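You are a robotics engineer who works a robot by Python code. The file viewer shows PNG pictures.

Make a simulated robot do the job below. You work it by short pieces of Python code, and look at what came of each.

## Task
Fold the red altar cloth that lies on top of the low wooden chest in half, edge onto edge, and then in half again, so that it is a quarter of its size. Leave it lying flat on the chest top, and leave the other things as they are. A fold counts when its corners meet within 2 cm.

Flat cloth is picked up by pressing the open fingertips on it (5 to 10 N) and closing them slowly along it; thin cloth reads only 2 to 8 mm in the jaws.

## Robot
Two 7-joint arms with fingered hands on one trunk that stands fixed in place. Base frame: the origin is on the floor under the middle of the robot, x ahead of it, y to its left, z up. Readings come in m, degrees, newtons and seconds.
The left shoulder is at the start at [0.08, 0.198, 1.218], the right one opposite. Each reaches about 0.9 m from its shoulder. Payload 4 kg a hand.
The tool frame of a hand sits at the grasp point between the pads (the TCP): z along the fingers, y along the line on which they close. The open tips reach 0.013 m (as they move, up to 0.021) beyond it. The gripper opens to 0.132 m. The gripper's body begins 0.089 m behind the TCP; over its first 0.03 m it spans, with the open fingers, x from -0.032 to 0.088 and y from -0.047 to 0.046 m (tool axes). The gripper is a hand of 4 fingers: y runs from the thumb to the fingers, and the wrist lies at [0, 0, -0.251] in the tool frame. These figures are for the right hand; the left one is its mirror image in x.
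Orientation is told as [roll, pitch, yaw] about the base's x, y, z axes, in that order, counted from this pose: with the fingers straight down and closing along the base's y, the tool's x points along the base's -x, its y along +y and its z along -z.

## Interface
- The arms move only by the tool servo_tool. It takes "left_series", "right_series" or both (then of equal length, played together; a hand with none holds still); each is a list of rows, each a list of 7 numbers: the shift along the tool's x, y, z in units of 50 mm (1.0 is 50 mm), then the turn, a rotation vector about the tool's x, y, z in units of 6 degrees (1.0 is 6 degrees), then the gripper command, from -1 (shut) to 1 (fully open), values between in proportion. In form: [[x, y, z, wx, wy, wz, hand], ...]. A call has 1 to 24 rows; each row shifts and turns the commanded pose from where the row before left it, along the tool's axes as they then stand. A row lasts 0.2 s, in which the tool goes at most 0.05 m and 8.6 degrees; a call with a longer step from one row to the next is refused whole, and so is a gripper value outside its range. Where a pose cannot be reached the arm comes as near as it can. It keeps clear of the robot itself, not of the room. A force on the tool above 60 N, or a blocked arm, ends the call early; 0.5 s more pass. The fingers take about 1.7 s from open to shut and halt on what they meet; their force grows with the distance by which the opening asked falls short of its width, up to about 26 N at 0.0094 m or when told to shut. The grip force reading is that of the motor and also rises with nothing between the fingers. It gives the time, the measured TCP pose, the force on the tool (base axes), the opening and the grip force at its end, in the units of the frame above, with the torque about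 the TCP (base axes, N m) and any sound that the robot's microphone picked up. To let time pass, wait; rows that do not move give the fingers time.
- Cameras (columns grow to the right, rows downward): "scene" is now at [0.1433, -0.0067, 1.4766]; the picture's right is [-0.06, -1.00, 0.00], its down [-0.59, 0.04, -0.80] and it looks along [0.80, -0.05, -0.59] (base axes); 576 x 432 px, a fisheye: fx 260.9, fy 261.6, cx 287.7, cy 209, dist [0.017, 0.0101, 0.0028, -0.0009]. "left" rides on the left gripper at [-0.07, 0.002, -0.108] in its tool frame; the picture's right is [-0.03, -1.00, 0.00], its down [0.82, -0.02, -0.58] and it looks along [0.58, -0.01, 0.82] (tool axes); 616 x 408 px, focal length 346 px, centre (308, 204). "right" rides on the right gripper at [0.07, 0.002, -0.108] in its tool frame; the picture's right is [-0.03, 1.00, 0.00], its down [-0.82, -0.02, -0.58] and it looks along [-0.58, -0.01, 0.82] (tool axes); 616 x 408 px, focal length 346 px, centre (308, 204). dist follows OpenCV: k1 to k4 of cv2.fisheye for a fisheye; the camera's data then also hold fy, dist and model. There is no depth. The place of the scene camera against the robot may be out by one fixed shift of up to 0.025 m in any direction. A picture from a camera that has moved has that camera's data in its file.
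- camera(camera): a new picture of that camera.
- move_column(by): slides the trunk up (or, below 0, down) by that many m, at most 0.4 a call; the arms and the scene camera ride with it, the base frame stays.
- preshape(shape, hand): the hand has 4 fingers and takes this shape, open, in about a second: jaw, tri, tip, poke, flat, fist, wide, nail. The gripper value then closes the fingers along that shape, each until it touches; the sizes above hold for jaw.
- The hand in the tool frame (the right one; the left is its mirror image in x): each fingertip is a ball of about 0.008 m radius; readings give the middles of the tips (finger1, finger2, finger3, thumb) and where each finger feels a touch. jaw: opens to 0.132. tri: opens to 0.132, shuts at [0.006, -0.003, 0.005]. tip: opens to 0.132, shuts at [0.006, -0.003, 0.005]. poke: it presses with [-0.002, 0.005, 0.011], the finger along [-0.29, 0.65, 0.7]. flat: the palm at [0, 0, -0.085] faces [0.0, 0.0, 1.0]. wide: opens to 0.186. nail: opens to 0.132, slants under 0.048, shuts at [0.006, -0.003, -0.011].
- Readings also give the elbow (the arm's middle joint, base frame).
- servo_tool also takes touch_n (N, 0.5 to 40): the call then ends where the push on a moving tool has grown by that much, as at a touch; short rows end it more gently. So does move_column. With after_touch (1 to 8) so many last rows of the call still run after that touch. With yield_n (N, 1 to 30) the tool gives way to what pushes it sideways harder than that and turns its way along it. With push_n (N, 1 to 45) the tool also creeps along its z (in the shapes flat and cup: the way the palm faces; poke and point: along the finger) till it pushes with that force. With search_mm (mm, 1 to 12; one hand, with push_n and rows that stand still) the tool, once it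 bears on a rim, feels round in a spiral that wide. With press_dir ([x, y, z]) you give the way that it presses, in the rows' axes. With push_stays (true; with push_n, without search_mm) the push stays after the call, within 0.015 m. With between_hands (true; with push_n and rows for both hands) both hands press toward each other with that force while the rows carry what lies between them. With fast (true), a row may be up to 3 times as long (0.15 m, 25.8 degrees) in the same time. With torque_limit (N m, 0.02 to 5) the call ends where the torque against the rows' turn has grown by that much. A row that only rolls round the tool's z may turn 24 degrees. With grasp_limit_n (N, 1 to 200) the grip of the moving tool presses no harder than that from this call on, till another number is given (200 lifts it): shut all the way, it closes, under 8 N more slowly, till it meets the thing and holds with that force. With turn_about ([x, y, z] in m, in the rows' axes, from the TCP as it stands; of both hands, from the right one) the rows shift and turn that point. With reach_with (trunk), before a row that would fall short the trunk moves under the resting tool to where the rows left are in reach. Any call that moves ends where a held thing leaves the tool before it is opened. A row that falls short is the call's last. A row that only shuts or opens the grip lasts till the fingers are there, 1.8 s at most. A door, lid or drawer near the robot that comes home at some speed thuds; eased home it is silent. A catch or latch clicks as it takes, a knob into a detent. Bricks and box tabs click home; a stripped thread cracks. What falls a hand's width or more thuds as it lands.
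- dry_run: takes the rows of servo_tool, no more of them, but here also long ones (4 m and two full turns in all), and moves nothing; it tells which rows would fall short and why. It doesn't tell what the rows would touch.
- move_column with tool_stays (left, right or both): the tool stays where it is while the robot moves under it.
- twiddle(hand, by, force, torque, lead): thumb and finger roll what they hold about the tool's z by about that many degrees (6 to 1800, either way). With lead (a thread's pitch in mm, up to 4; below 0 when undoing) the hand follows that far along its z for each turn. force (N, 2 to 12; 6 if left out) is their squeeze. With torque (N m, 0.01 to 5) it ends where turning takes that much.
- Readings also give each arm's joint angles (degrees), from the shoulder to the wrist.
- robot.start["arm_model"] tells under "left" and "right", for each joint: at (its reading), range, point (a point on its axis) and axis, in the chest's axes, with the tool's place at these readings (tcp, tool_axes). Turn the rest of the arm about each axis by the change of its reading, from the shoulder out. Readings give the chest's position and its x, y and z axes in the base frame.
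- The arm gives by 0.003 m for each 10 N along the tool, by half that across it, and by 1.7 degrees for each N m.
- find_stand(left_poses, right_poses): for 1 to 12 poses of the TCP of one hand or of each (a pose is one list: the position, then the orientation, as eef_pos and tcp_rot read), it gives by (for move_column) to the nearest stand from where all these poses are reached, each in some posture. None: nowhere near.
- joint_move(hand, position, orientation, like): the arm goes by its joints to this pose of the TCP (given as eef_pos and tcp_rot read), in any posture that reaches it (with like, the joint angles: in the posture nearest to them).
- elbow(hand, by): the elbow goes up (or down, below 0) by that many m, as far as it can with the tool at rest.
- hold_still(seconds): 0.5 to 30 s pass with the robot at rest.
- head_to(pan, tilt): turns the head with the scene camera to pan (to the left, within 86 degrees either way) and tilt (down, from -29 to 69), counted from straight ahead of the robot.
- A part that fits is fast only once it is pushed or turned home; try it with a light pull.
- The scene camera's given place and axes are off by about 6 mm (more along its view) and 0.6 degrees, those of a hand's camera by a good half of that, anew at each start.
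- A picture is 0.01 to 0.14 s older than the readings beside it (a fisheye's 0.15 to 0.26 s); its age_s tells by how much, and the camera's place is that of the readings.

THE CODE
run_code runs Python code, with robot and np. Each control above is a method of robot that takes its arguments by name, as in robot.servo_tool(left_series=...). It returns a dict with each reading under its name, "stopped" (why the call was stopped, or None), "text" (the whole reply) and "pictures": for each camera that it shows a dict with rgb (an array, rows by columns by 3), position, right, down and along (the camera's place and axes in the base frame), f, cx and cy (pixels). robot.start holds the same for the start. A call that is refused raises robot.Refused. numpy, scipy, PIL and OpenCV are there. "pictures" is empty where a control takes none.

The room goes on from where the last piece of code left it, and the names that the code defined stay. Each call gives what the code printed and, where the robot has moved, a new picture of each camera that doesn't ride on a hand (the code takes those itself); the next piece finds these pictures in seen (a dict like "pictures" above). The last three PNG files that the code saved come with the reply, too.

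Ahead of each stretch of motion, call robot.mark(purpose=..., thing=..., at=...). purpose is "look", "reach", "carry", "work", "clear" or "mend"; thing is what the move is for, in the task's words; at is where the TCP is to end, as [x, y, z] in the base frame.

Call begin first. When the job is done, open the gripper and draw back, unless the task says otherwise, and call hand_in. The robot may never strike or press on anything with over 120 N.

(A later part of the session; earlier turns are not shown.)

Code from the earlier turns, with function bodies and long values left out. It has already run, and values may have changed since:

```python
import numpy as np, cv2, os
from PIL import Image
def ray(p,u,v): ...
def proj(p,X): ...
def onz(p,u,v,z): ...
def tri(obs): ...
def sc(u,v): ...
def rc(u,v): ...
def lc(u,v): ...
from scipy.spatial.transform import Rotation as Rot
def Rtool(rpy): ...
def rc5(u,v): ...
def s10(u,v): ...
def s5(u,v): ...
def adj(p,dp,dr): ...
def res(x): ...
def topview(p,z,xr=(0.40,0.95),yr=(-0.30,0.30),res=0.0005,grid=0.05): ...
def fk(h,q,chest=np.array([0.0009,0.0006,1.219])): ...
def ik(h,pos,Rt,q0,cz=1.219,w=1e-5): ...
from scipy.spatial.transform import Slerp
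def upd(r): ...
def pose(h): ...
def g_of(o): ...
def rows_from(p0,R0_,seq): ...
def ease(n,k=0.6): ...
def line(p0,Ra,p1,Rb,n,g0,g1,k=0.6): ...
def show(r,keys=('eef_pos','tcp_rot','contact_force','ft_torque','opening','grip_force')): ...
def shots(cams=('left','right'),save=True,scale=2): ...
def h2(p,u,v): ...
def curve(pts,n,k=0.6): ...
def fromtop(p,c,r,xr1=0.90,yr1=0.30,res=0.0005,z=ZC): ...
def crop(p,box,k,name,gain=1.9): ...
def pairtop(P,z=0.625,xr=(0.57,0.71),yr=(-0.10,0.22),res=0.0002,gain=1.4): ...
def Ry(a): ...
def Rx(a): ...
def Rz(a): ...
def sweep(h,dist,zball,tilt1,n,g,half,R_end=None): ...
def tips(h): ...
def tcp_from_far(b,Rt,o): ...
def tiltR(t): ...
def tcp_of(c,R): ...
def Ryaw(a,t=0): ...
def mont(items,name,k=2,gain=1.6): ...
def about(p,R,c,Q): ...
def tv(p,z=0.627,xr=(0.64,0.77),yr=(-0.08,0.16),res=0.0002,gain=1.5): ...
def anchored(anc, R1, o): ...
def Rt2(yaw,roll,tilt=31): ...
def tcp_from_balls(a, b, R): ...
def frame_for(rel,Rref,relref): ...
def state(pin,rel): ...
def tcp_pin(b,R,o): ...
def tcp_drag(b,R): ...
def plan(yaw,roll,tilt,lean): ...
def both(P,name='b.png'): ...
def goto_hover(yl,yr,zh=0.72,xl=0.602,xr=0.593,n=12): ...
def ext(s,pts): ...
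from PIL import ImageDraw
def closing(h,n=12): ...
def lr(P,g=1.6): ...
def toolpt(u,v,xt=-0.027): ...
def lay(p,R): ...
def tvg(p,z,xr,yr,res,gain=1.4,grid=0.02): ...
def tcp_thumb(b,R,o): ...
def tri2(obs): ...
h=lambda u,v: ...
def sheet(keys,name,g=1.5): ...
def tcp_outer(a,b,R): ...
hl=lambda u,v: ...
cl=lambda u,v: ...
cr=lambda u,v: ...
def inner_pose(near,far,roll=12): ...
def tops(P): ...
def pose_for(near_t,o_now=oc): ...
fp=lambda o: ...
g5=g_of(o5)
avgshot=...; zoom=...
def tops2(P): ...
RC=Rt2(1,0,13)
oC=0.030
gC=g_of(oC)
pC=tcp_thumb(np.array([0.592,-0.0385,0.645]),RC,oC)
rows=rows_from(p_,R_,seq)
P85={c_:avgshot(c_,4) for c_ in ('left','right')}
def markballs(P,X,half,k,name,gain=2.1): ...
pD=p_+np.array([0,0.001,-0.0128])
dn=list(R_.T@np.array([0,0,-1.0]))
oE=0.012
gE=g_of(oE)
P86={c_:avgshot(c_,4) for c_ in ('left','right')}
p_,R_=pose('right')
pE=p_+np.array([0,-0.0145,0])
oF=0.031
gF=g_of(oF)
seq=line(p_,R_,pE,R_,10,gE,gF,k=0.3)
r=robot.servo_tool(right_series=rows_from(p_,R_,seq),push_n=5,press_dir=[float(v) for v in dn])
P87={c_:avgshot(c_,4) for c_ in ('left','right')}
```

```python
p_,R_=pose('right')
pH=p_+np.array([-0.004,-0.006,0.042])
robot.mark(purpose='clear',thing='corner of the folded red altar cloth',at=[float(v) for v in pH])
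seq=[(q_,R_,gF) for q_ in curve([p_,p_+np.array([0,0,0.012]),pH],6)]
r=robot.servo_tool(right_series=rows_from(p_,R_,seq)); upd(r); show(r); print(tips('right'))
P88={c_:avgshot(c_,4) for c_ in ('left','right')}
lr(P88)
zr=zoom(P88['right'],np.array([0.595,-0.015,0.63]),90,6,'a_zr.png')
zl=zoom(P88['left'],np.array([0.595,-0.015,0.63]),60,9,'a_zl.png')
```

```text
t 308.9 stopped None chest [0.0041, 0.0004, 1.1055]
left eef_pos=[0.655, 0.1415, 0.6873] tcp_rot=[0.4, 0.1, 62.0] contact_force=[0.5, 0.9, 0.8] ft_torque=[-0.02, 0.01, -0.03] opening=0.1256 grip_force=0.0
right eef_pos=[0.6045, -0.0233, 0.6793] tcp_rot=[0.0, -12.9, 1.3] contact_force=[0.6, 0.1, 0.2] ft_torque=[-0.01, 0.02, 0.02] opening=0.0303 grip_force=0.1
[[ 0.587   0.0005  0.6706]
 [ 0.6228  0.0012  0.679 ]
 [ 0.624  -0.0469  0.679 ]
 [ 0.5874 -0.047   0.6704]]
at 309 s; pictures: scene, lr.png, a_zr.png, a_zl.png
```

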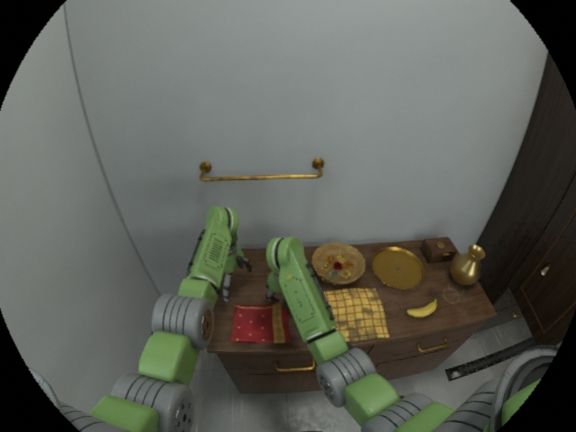

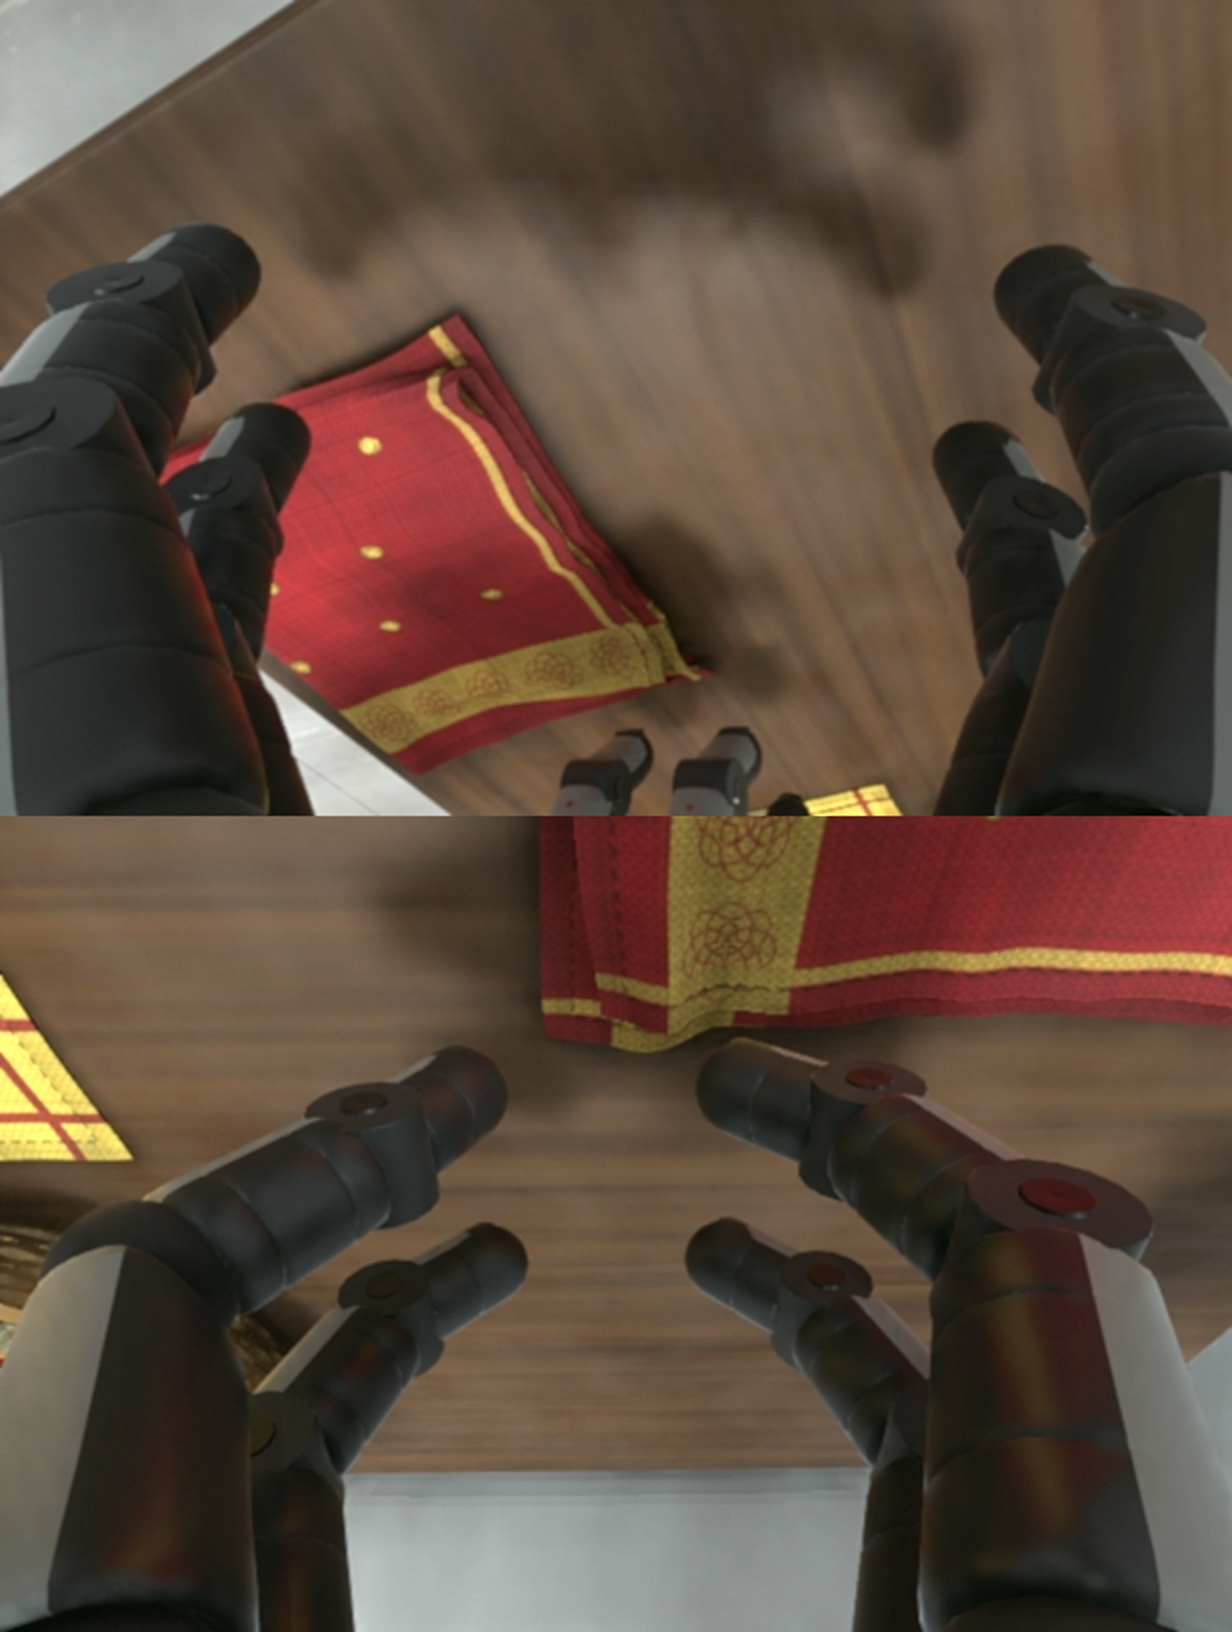

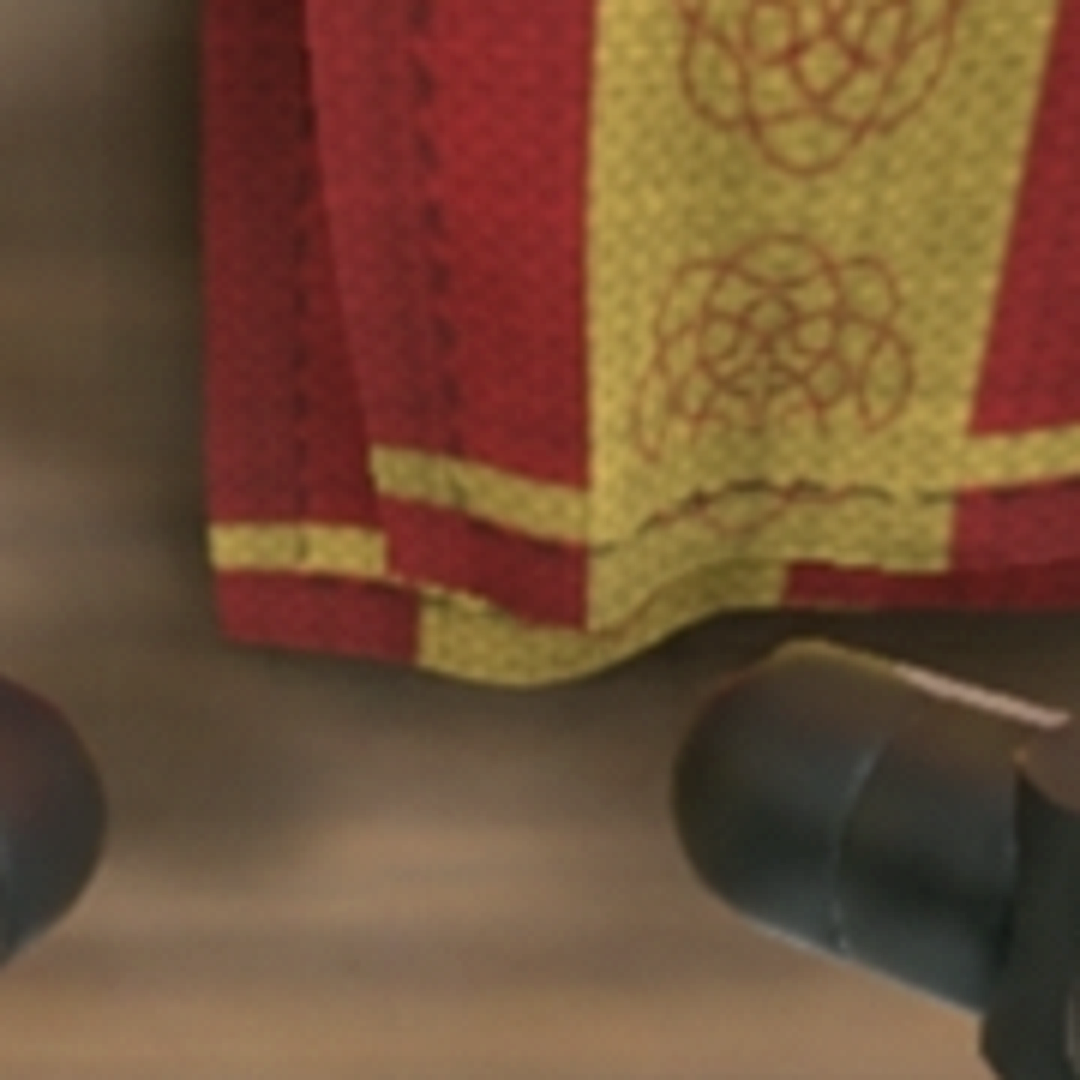

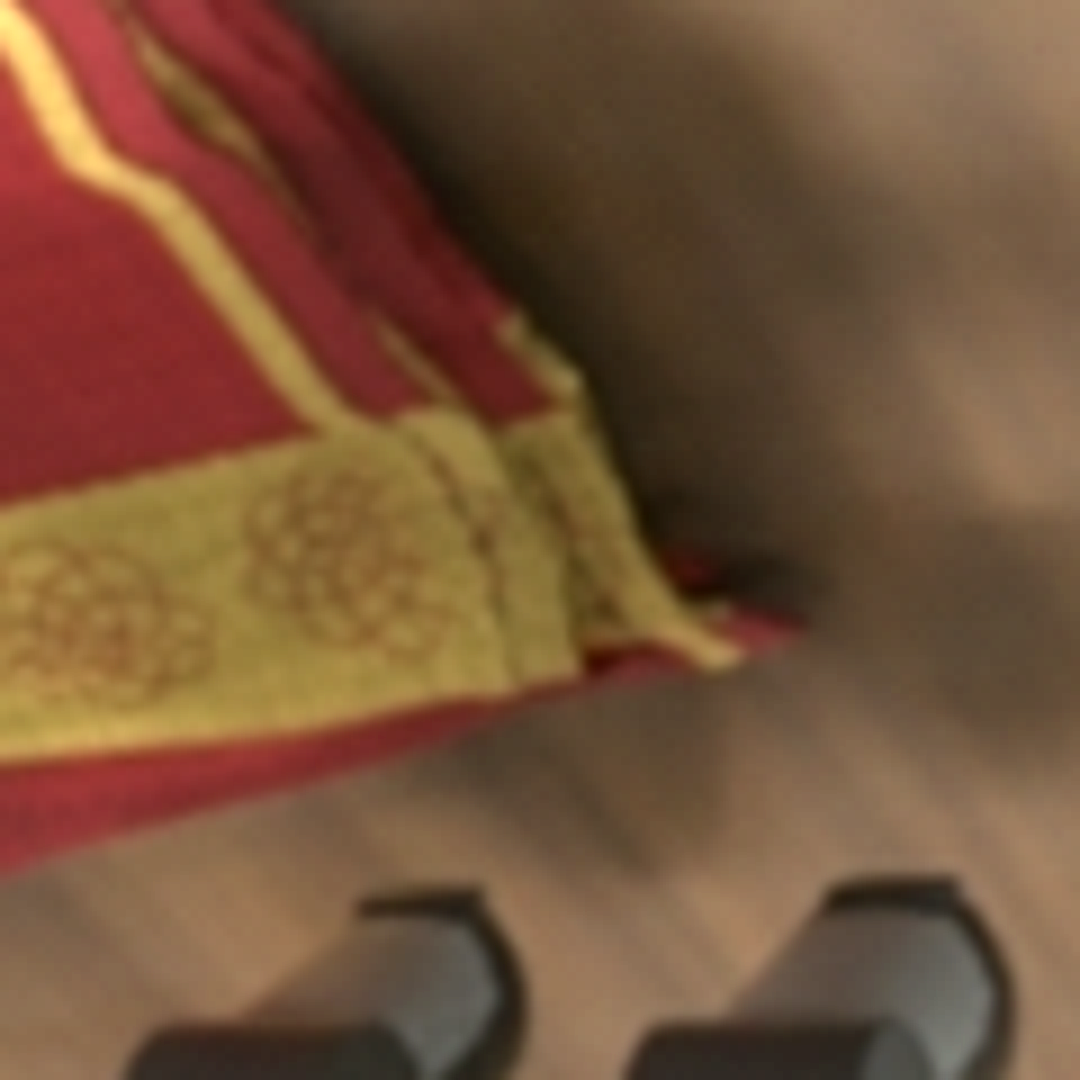

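```python
F={'A corner':((390,575),(690,660)),'A far x band out':((585,628),(580,670)),'A far x band in':((948,570),(447,408)),
'A stripe in x band out':((588,492),(475,700)),'A stripe out x band out':((588,545),(512,690)),
'B corner':((222,637),(805,630)),'B far x band out':((420,662),(728,607)),'B far x band in':((783,607),(572,412)),
'B stripe in x side':((210,528),(712,668)),'B stripe out x side':((215,568),(745,655))}
Q88={}
for k_,(a_,b_) in F.items():
    Q88[k_]=tri2([(P88['right'],*zr(*a_)),(P88['left'],*zl(*b_))]); print(k_,Q88[k_])
d_=Q88['A corner'][0]-Q88['B corner'][0]; print(d_,np.linalg.norm(d_[:2]),np.linalg.norm(d_))
for z_ in (0.620,0.622,0.625):
    print(z_,onz(P88['left'],*zl(718,577),z_),onz(P88['left'],*zl(675,550),z_),onz(P88['left'],*zl(520,318),z_),onz(P88['left'],*zl(583,380),z_))
zl4=zoom(P88['left'],np.array([0.602,-0.025,0.626]),28,20,'a_zl4.png',gain=3.0)
zl5=zoom(P88['left'],np.array([0.595,0.11,0.626]),60,9,'a_zl5.png',gain=2.1)
```

```text
A corner (array([ 0.5992, -0.0283,  0.6322]), [0.0032, 0.0032])
A far x band out (array([ 0.5961, -0.0137,  0.6418]), [0.0017, 0.0017])
A far x band in (array([0.5965, 0.0131, 0.6342]), [0.0018, 0.0018])
A stripe in x band out (array([ 0.5861, -0.0141,  0.6415]), [0.0019, 0.0019])
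A stripe out x band out (array([ 0.5897, -0.0138,  0.6418]), [0.0018, 0.0018])
B corner (array([ 0.6075, -0.041 ,  0.6249]), [0.0016, 0.0016])
B far x band out (array([ 0.6057, -0.0253,  0.6315]), [0.0017, 0.0017])
B far x band in (array([0.6029, 0.0023, 0.6291]), [0.002, 0.002])
B stripe in x side (array([ 0.5978, -0.0413,  0.6257]), [0.0019, 0.0019])
B stripe out x side (array([ 0.6013, -0.0411,  0.6254]), [0.0018, 0.0018])
[-0.0083  0.0127  0.0073] 0.015171684151734819 0.016836567346107136
0.62 [ 0.6018 -0.0388  0.62  ] [ 0.5998 -0.0332  0.62  ] [0.6007 0.0028 0.62  ] [ 0.6022 -0.0072  0.62  ]
0.622 [ 0.6028 -0.036   0.622 ] [ 0.6008 -0.0305  0.622 ] [0.6017 0.0051 0.622 ] [ 0.6032 -0.0048  0.622 ]
0.625 [ 0.6042 -0.0319  0.625 ] [ 0.6023 -0.0265  0.625 ] [0.6032 0.0085 0.625 ] [ 0.6046 -0.0012  0.625 ]
at 309 s; pictures: a_zl4.png, a_zl5.png
```

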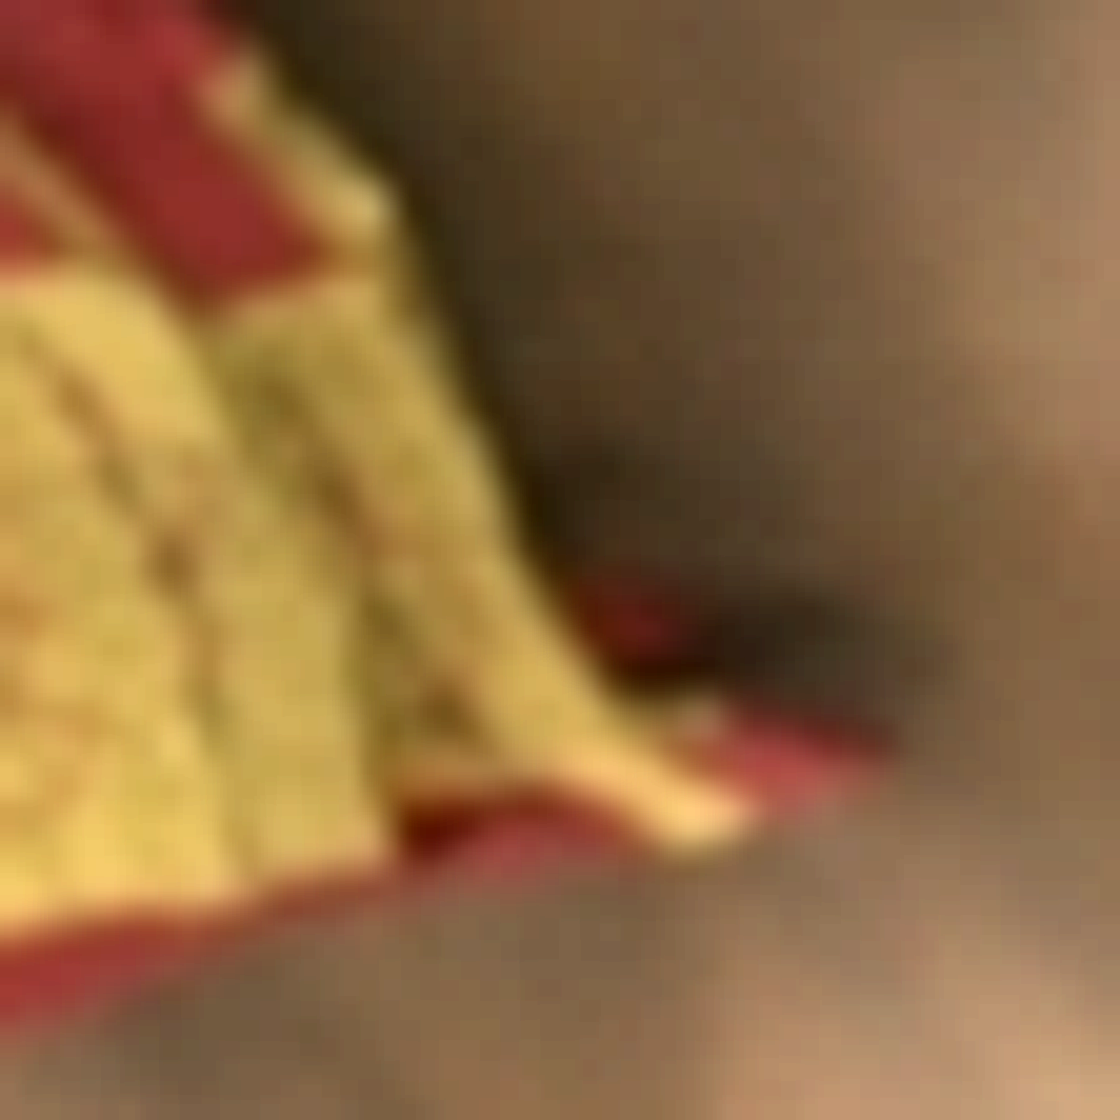

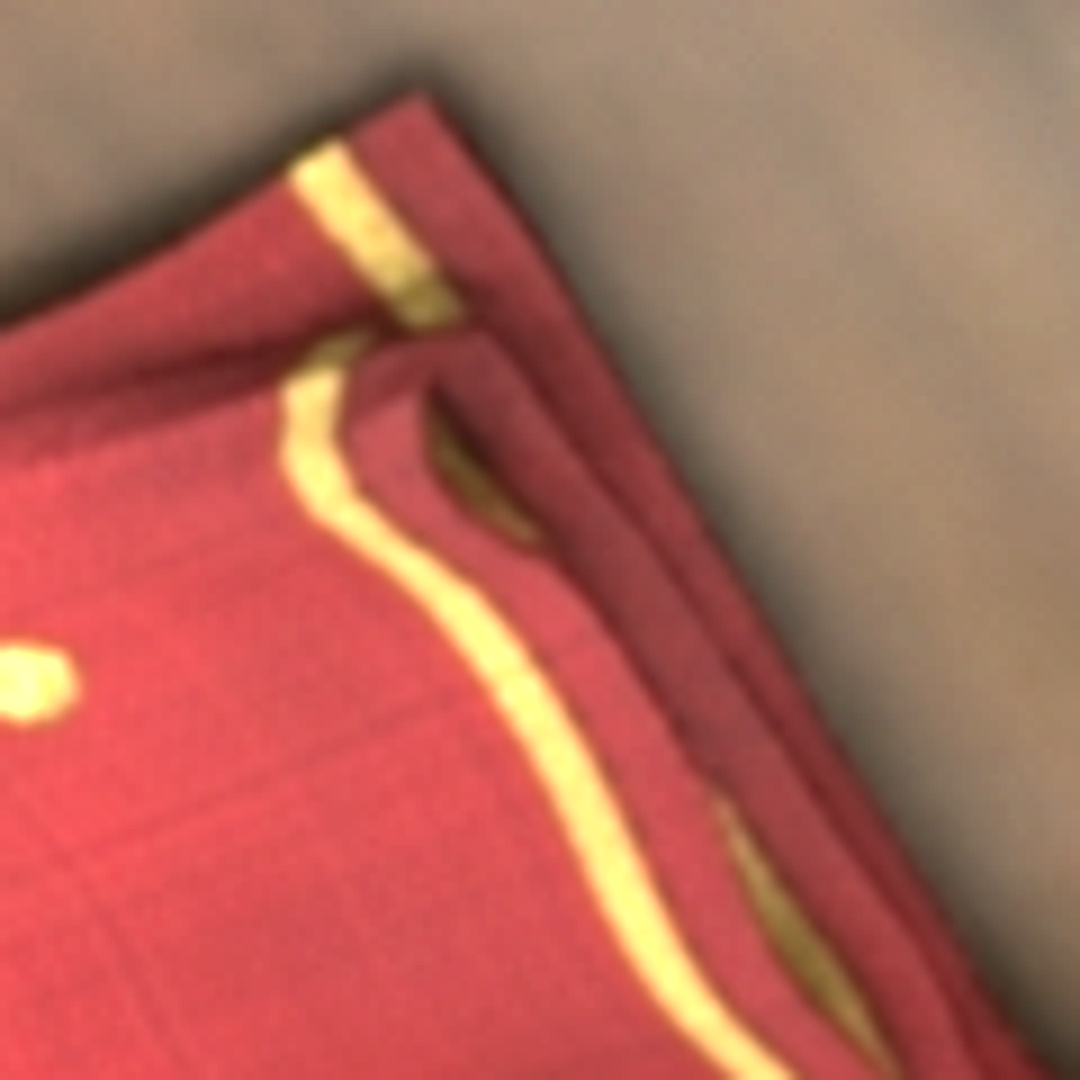

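```python
p_,R_=pose('right')
RP2=Rt2(1,2,13)
a1=tcp_thumb(np.array([0.588,-0.0085,0.654]),RP2,oF)
a2=tcp_thumb(np.array([0.588,-0.0125,0.6330]),RP2,oF)
robot.mark(purpose='work',thing='ridge at the hem of the folded red altar cloth',at=[float(v) for v in a2])
ptsP=curve([p_,a1+np.array([0,-0.006,0.007]),a1,a2],9)
sl_=Slerp([0,1],Rot.from_matrix([R_,RP2]))
seq=[(q_,sl_(min(1,(i_+1)/5)).as_matrix(),gF) for i_,q_ in enumerate(ptsP)]
r=robot.servo_tool(right_series=rows_from(p_,R_,seq)); upd(r); show(r); print(tips('right'))
dn=list(RP2.T@np.array([0,0,-1.0]))
oG2=0.036; gG2=g_of(oG2); a3=a2+np.array([0,-0.0025,0])
seq=[(a2,RP2,gF)]*2+line(a2,RP2,a3,RP2,4,gF,gG2,k=0.3)
r=robot.servo_tool(right_series=rows_from(a2,RP2,seq),push_n=5,press_dir=[float(v) for v in dn]); upd(r); show(r); print(tips('right'))
P89={c_:avgshot(c_,3) for c_ in ('left','right')}
zr=zoom(P89['right'],np.array([0.592,-0.018,0.632]),120,5,'a_zr.png')
zl=zoom(P89['left'],np.array([0.58,0.0,0.632]),110,5,'a_zl.png')
```

```text
t 311.1 stopped None chest [0.0042, 0.0005, 1.1055]
left eef_pos=[0.655, 0.1416, 0.6872] tcp_rot=[0.4, 0.1, 62.0] contact_force=[0.1, -0.3, 1.4] ft_torque=[0.0, -0.01, -0.02] opening=0.1256 grip_force=0.0
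right eef_pos=[0.6026, 0.0109, 0.644] tcp_rot=[2.2, -13.3, 0.6] contact_force=[-0.2, 0.3, 0.3] ft_torque=[-0.03, 0.02, -0.04] opening=0.0306 grip_force=0.1
[[ 0.5852  0.0351  0.6361]
 [ 0.621   0.0353  0.6447]
 [ 0.622  -0.0127  0.643 ]
 [ 0.5854 -0.0124  0.6341]]
t 312.6 stopped None chest [0.0036, 0.0007, 1.1055]
left eef_pos=[0.6548, 0.1418, 0.6873] tcp_rot=[0.3, 0.2, 62.0] contact_force=[-0.1, -0.4, -0.5] ft_torque=[0.0, 0.0, -0.05] opening=0.1256 grip_force=0.0
right eef_pos=[0.6035, 0.0099, 0.6417] tcp_rot=[2.0, -13.3, 0.7] contact_force=[0.1, 2.3, 4.9] ft_torque=[-0.11, 0.09, 0.01] opening=0.0352 grip_force=0.0
[[ 0.5863  0.0356  0.6334]
 [ 0.6215  0.0365  0.642 ]
 [ 0.6227 -0.0154  0.6393]
 [ 0.5876 -0.0154  0.633 ]]
at 313 s; pictures: scene, a_zr.png, a_zl.png
```

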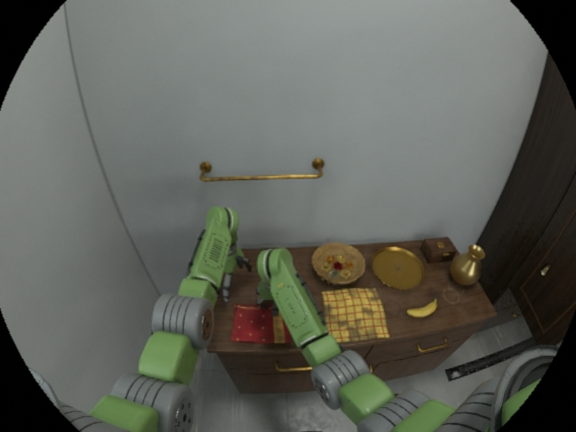

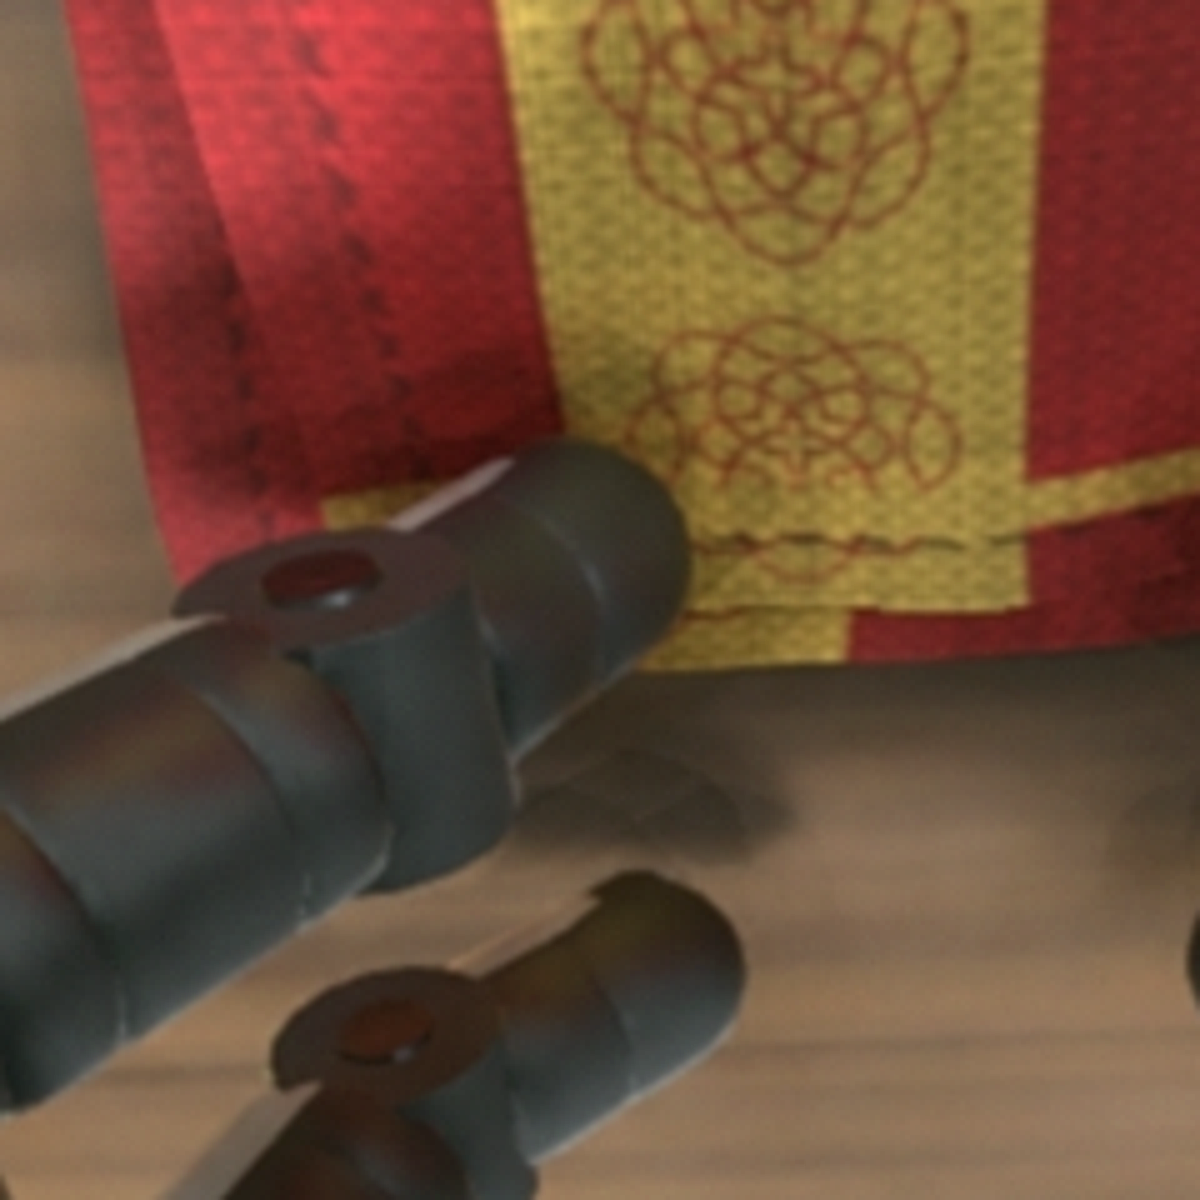

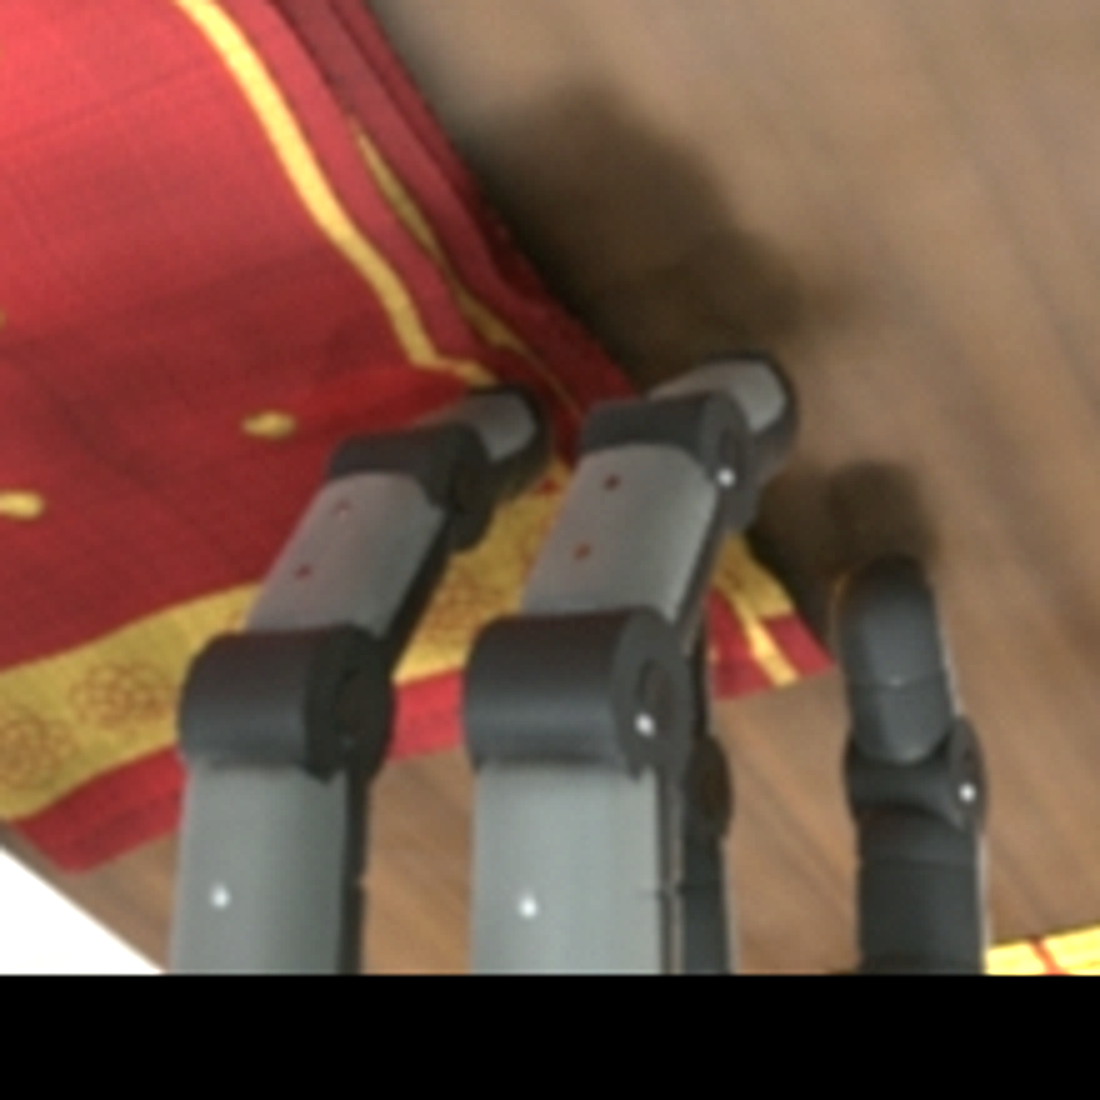

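```python
p_,R_=pose('right')
pH=np.array([0.600,-0.022,0.688])
robot.mark(purpose='clear',thing='folded red altar cloth',at=[float(v) for v in pH])
seq=[(q_,R_,gG2) for q_ in curve([p_,p_+np.array([0,0,0.012]),p_+np.array([-0.001,-0.006,0.028]),pH],7)]
r=robot.servo_tool(right_series=rows_from(p_,R_,seq)); upd(r); show(r); print(tips('right'))
P90={c_:avgshot(c_,4) for c_ in ('left','right')}
lr(P90)
zr=zoom(P90['right'],np.array([0.595,-0.02,0.63]),70,8,'a_zr.png')
zl=zoom(P90['left'],np.array([0.597,-0.02,0.63]),45,12,'a_zl.png',gain=2.6)
```

```text
t 314.4 stopped None chest [0.0042, 0.0003, 1.1055]
left eef_pos=[0.655, 0.1415, 0.6873] tcp_rot=[0.4, 0.2, 62.1] contact_force=[0.0, 0.7, 0.0] ft_torque=[0.0, 0.02, 0.01] opening=0.1256 grip_force=0.1
right eef_pos=[0.6003, -0.0253, 0.687] tcp_rot=[2.0, -13.4, 0.6] contact_force=[0.0, -0.3, -0.3] ft_torque=[-0.01, 0.02, -0.02] opening=0.035 grip_force=0.1
[[ 0.5832  0.0004  0.6787]
 [ 0.6183  0.0012  0.6874]
 [ 0.6194 -0.0507  0.6846]
 [ 0.5843 -0.0525  0.6754]]
at 314 s; pictures: scene, lr.png, a_zr.png, a_zl.png
```

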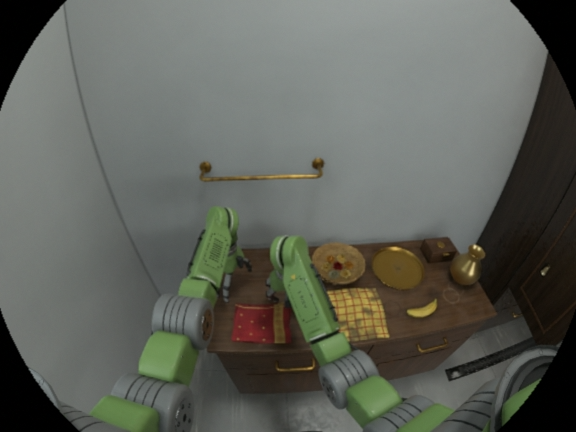

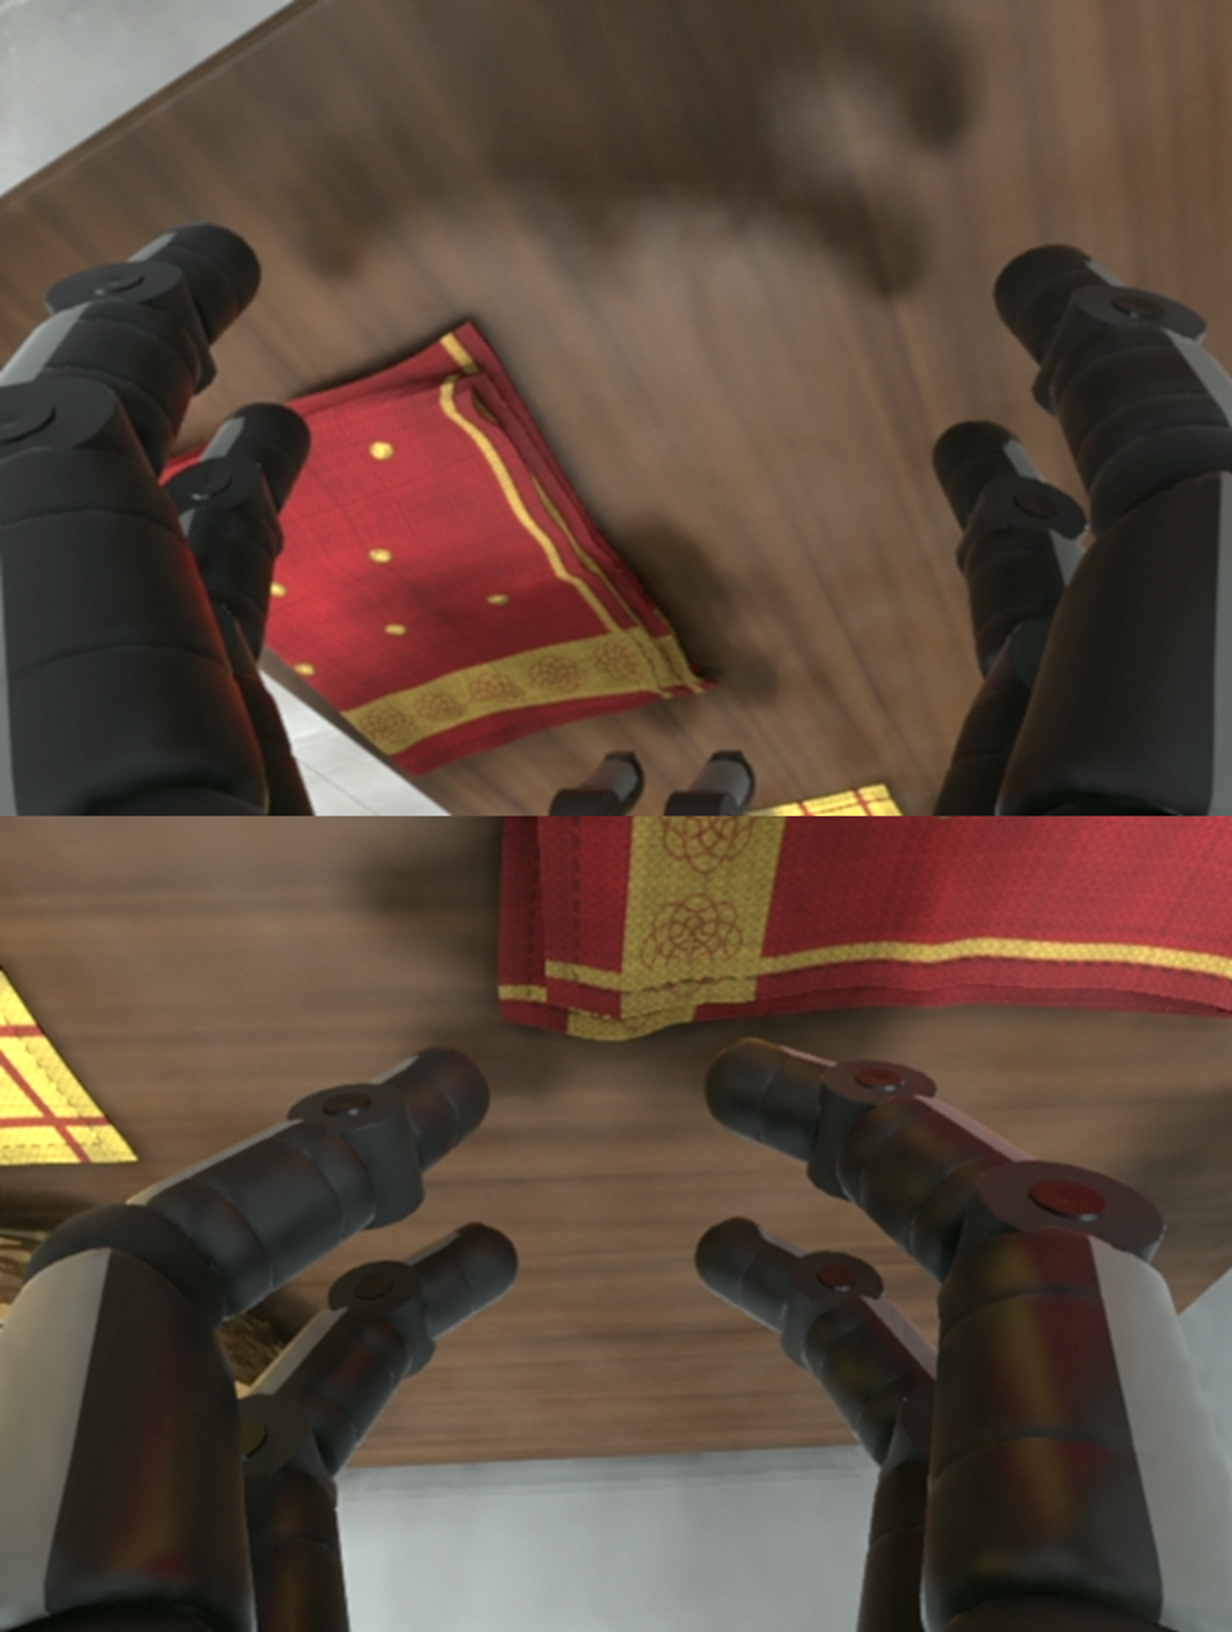

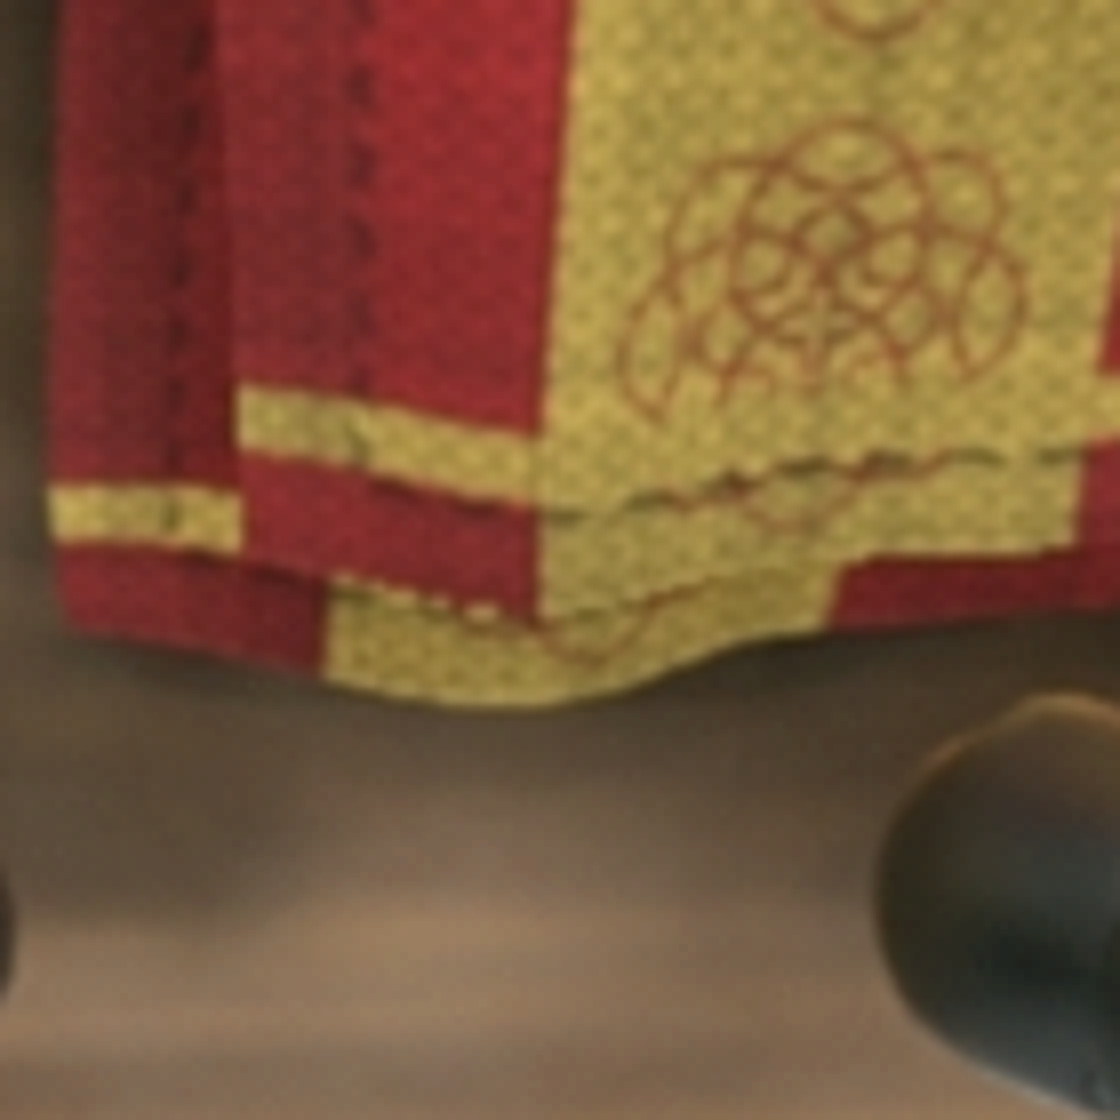

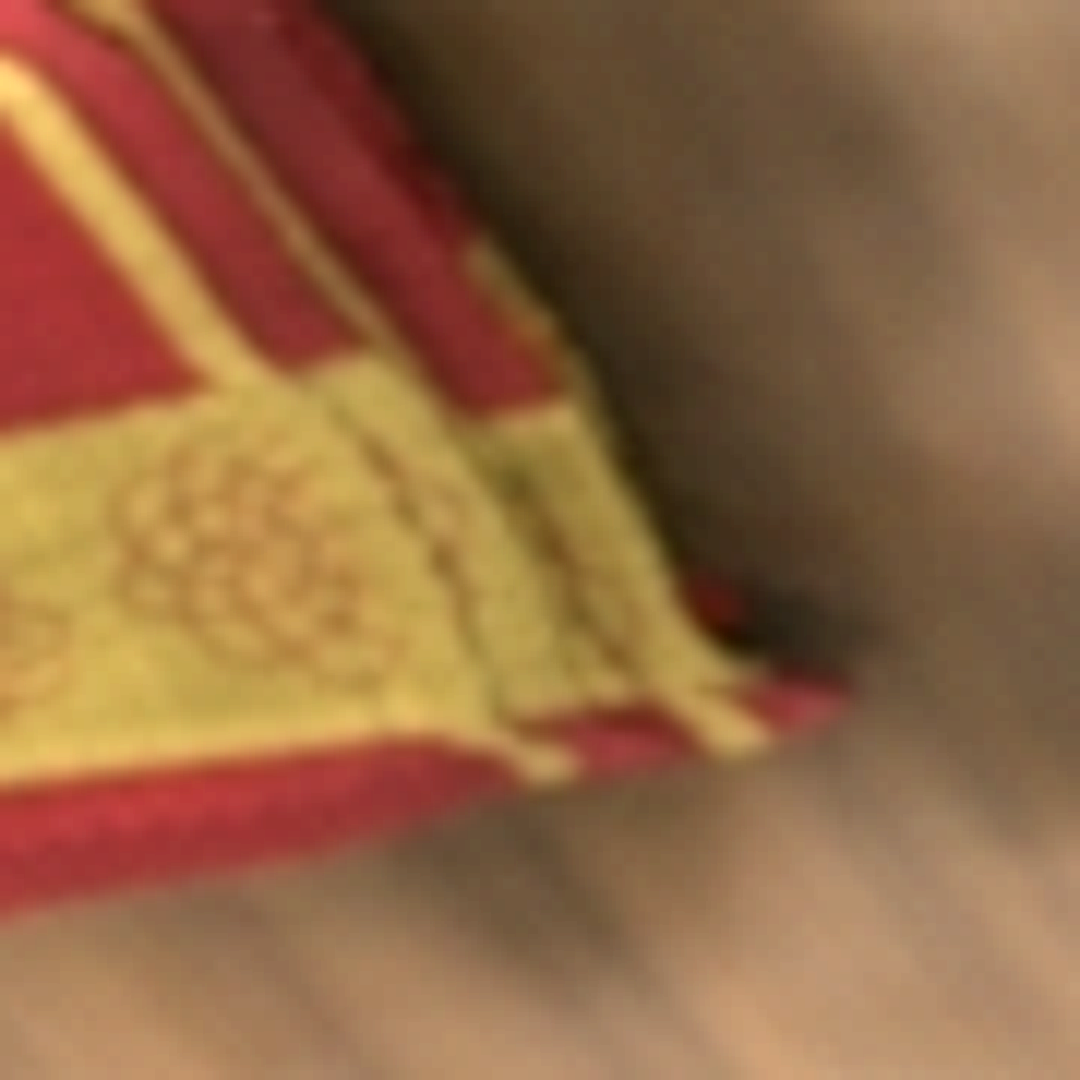

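```python
F={'A corner':((245,553),(668,748)),'A far x band out':((540,622),(560,708)),'A far x band in':((1075,543),(372,347)),
'A stripe in x side':((238,388),(535,785)),'A stripe out x side':((240,447),(580,772)),
'B corner':((62,622),(855,692)),'B far x band out':((325,678),(762,668)),'B far x band in':((828,625),(572,400)),
'B stripe in x side':((48,487),(728,758)),'B stripe out x side':((53,545),(772,738))}
Q90={}
for k_,(a_,b_) in F.items():
    Q90[k_]=tri2([(P90['right'],*zr(*a_)),(P90['left'],*zl(*b_))]); print(k_,Q90[k_])
for k1,k2 in (('A corner','B corner'),('A stripe in x side','B stripe in x side'),('A stripe out x side','B stripe out x side')):
    d_=Q90[k1][0]-Q90[k2][0]; print(k1,d_,np.linalg.norm(d_[:2]),np.linalg.norm(d_))
for z_ in (0.620,0.622,0.625):
    print(z_,onz(P90['left'],*zl(748,605),z_),onz(P90['left'],*zl(485,235),z_))
Image.fromarray(tvg(P90['left'],0.627,(0.43,0.64),(-0.08,0.17),0.00022,1.8)).save('a_top.png')
zl5=zoom(P90['left'],np.array([0.595,0.11,0.626]),60,9,'a_zl5.png',gain=2.1)
```

```text
A corner (array([ 0.5948, -0.0398,  0.631 ]), [0.0019, 0.0019])
A far x band out (array([ 0.5946, -0.0227,  0.6383]), [0.0012, 0.0012])
A far x band in (array([0.5952, 0.0082, 0.6316]), [0.002, 0.002])
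A stripe in x side (array([ 0.5848, -0.0395,  0.6312]), [0.0021, 0.0021])
A stripe out x side (array([ 0.5882, -0.0396,  0.6311]), [0.002, 0.002])
B corner (array([ 0.6045, -0.0523,  0.6222]), [0.002, 0.002])
B far x band out (array([ 0.6037, -0.0357,  0.6301]), [0.0018, 0.0018])
B far x band in (array([ 0.6026, -0.0054,  0.6285]), [0.0023, 0.0023])
B stripe in x side (array([ 0.5944, -0.0518,  0.6246]), [0.0024, 0.0024])
B stripe out x side (array([ 0.5981, -0.0519,  0.6242]), [0.0021, 0.0021])
A corner [-0.0097  0.0125  0.0088] 0.01582213639177721 0.018104695523537568
A stripe in x side [-0.0096  0.0123  0.0066] 0.015602884348735043 0.016941369484194606
A stripe out x side [-0.0099  0.0123  0.0069] 0.015789236840328933 0.017231076576929273
0.62 [ 0.6015 -0.045   0.62  ] [ 0.6015 -0.0004  0.62  ]
0.622 [ 0.6025 -0.0422  0.622 ] [0.6025 0.002  0.622 ]
0.625 [ 0.6039 -0.038   0.625 ] [0.6039 0.0054 0.625 ]
at 314 s; pictures: a_top.png, a_zl5.png
```

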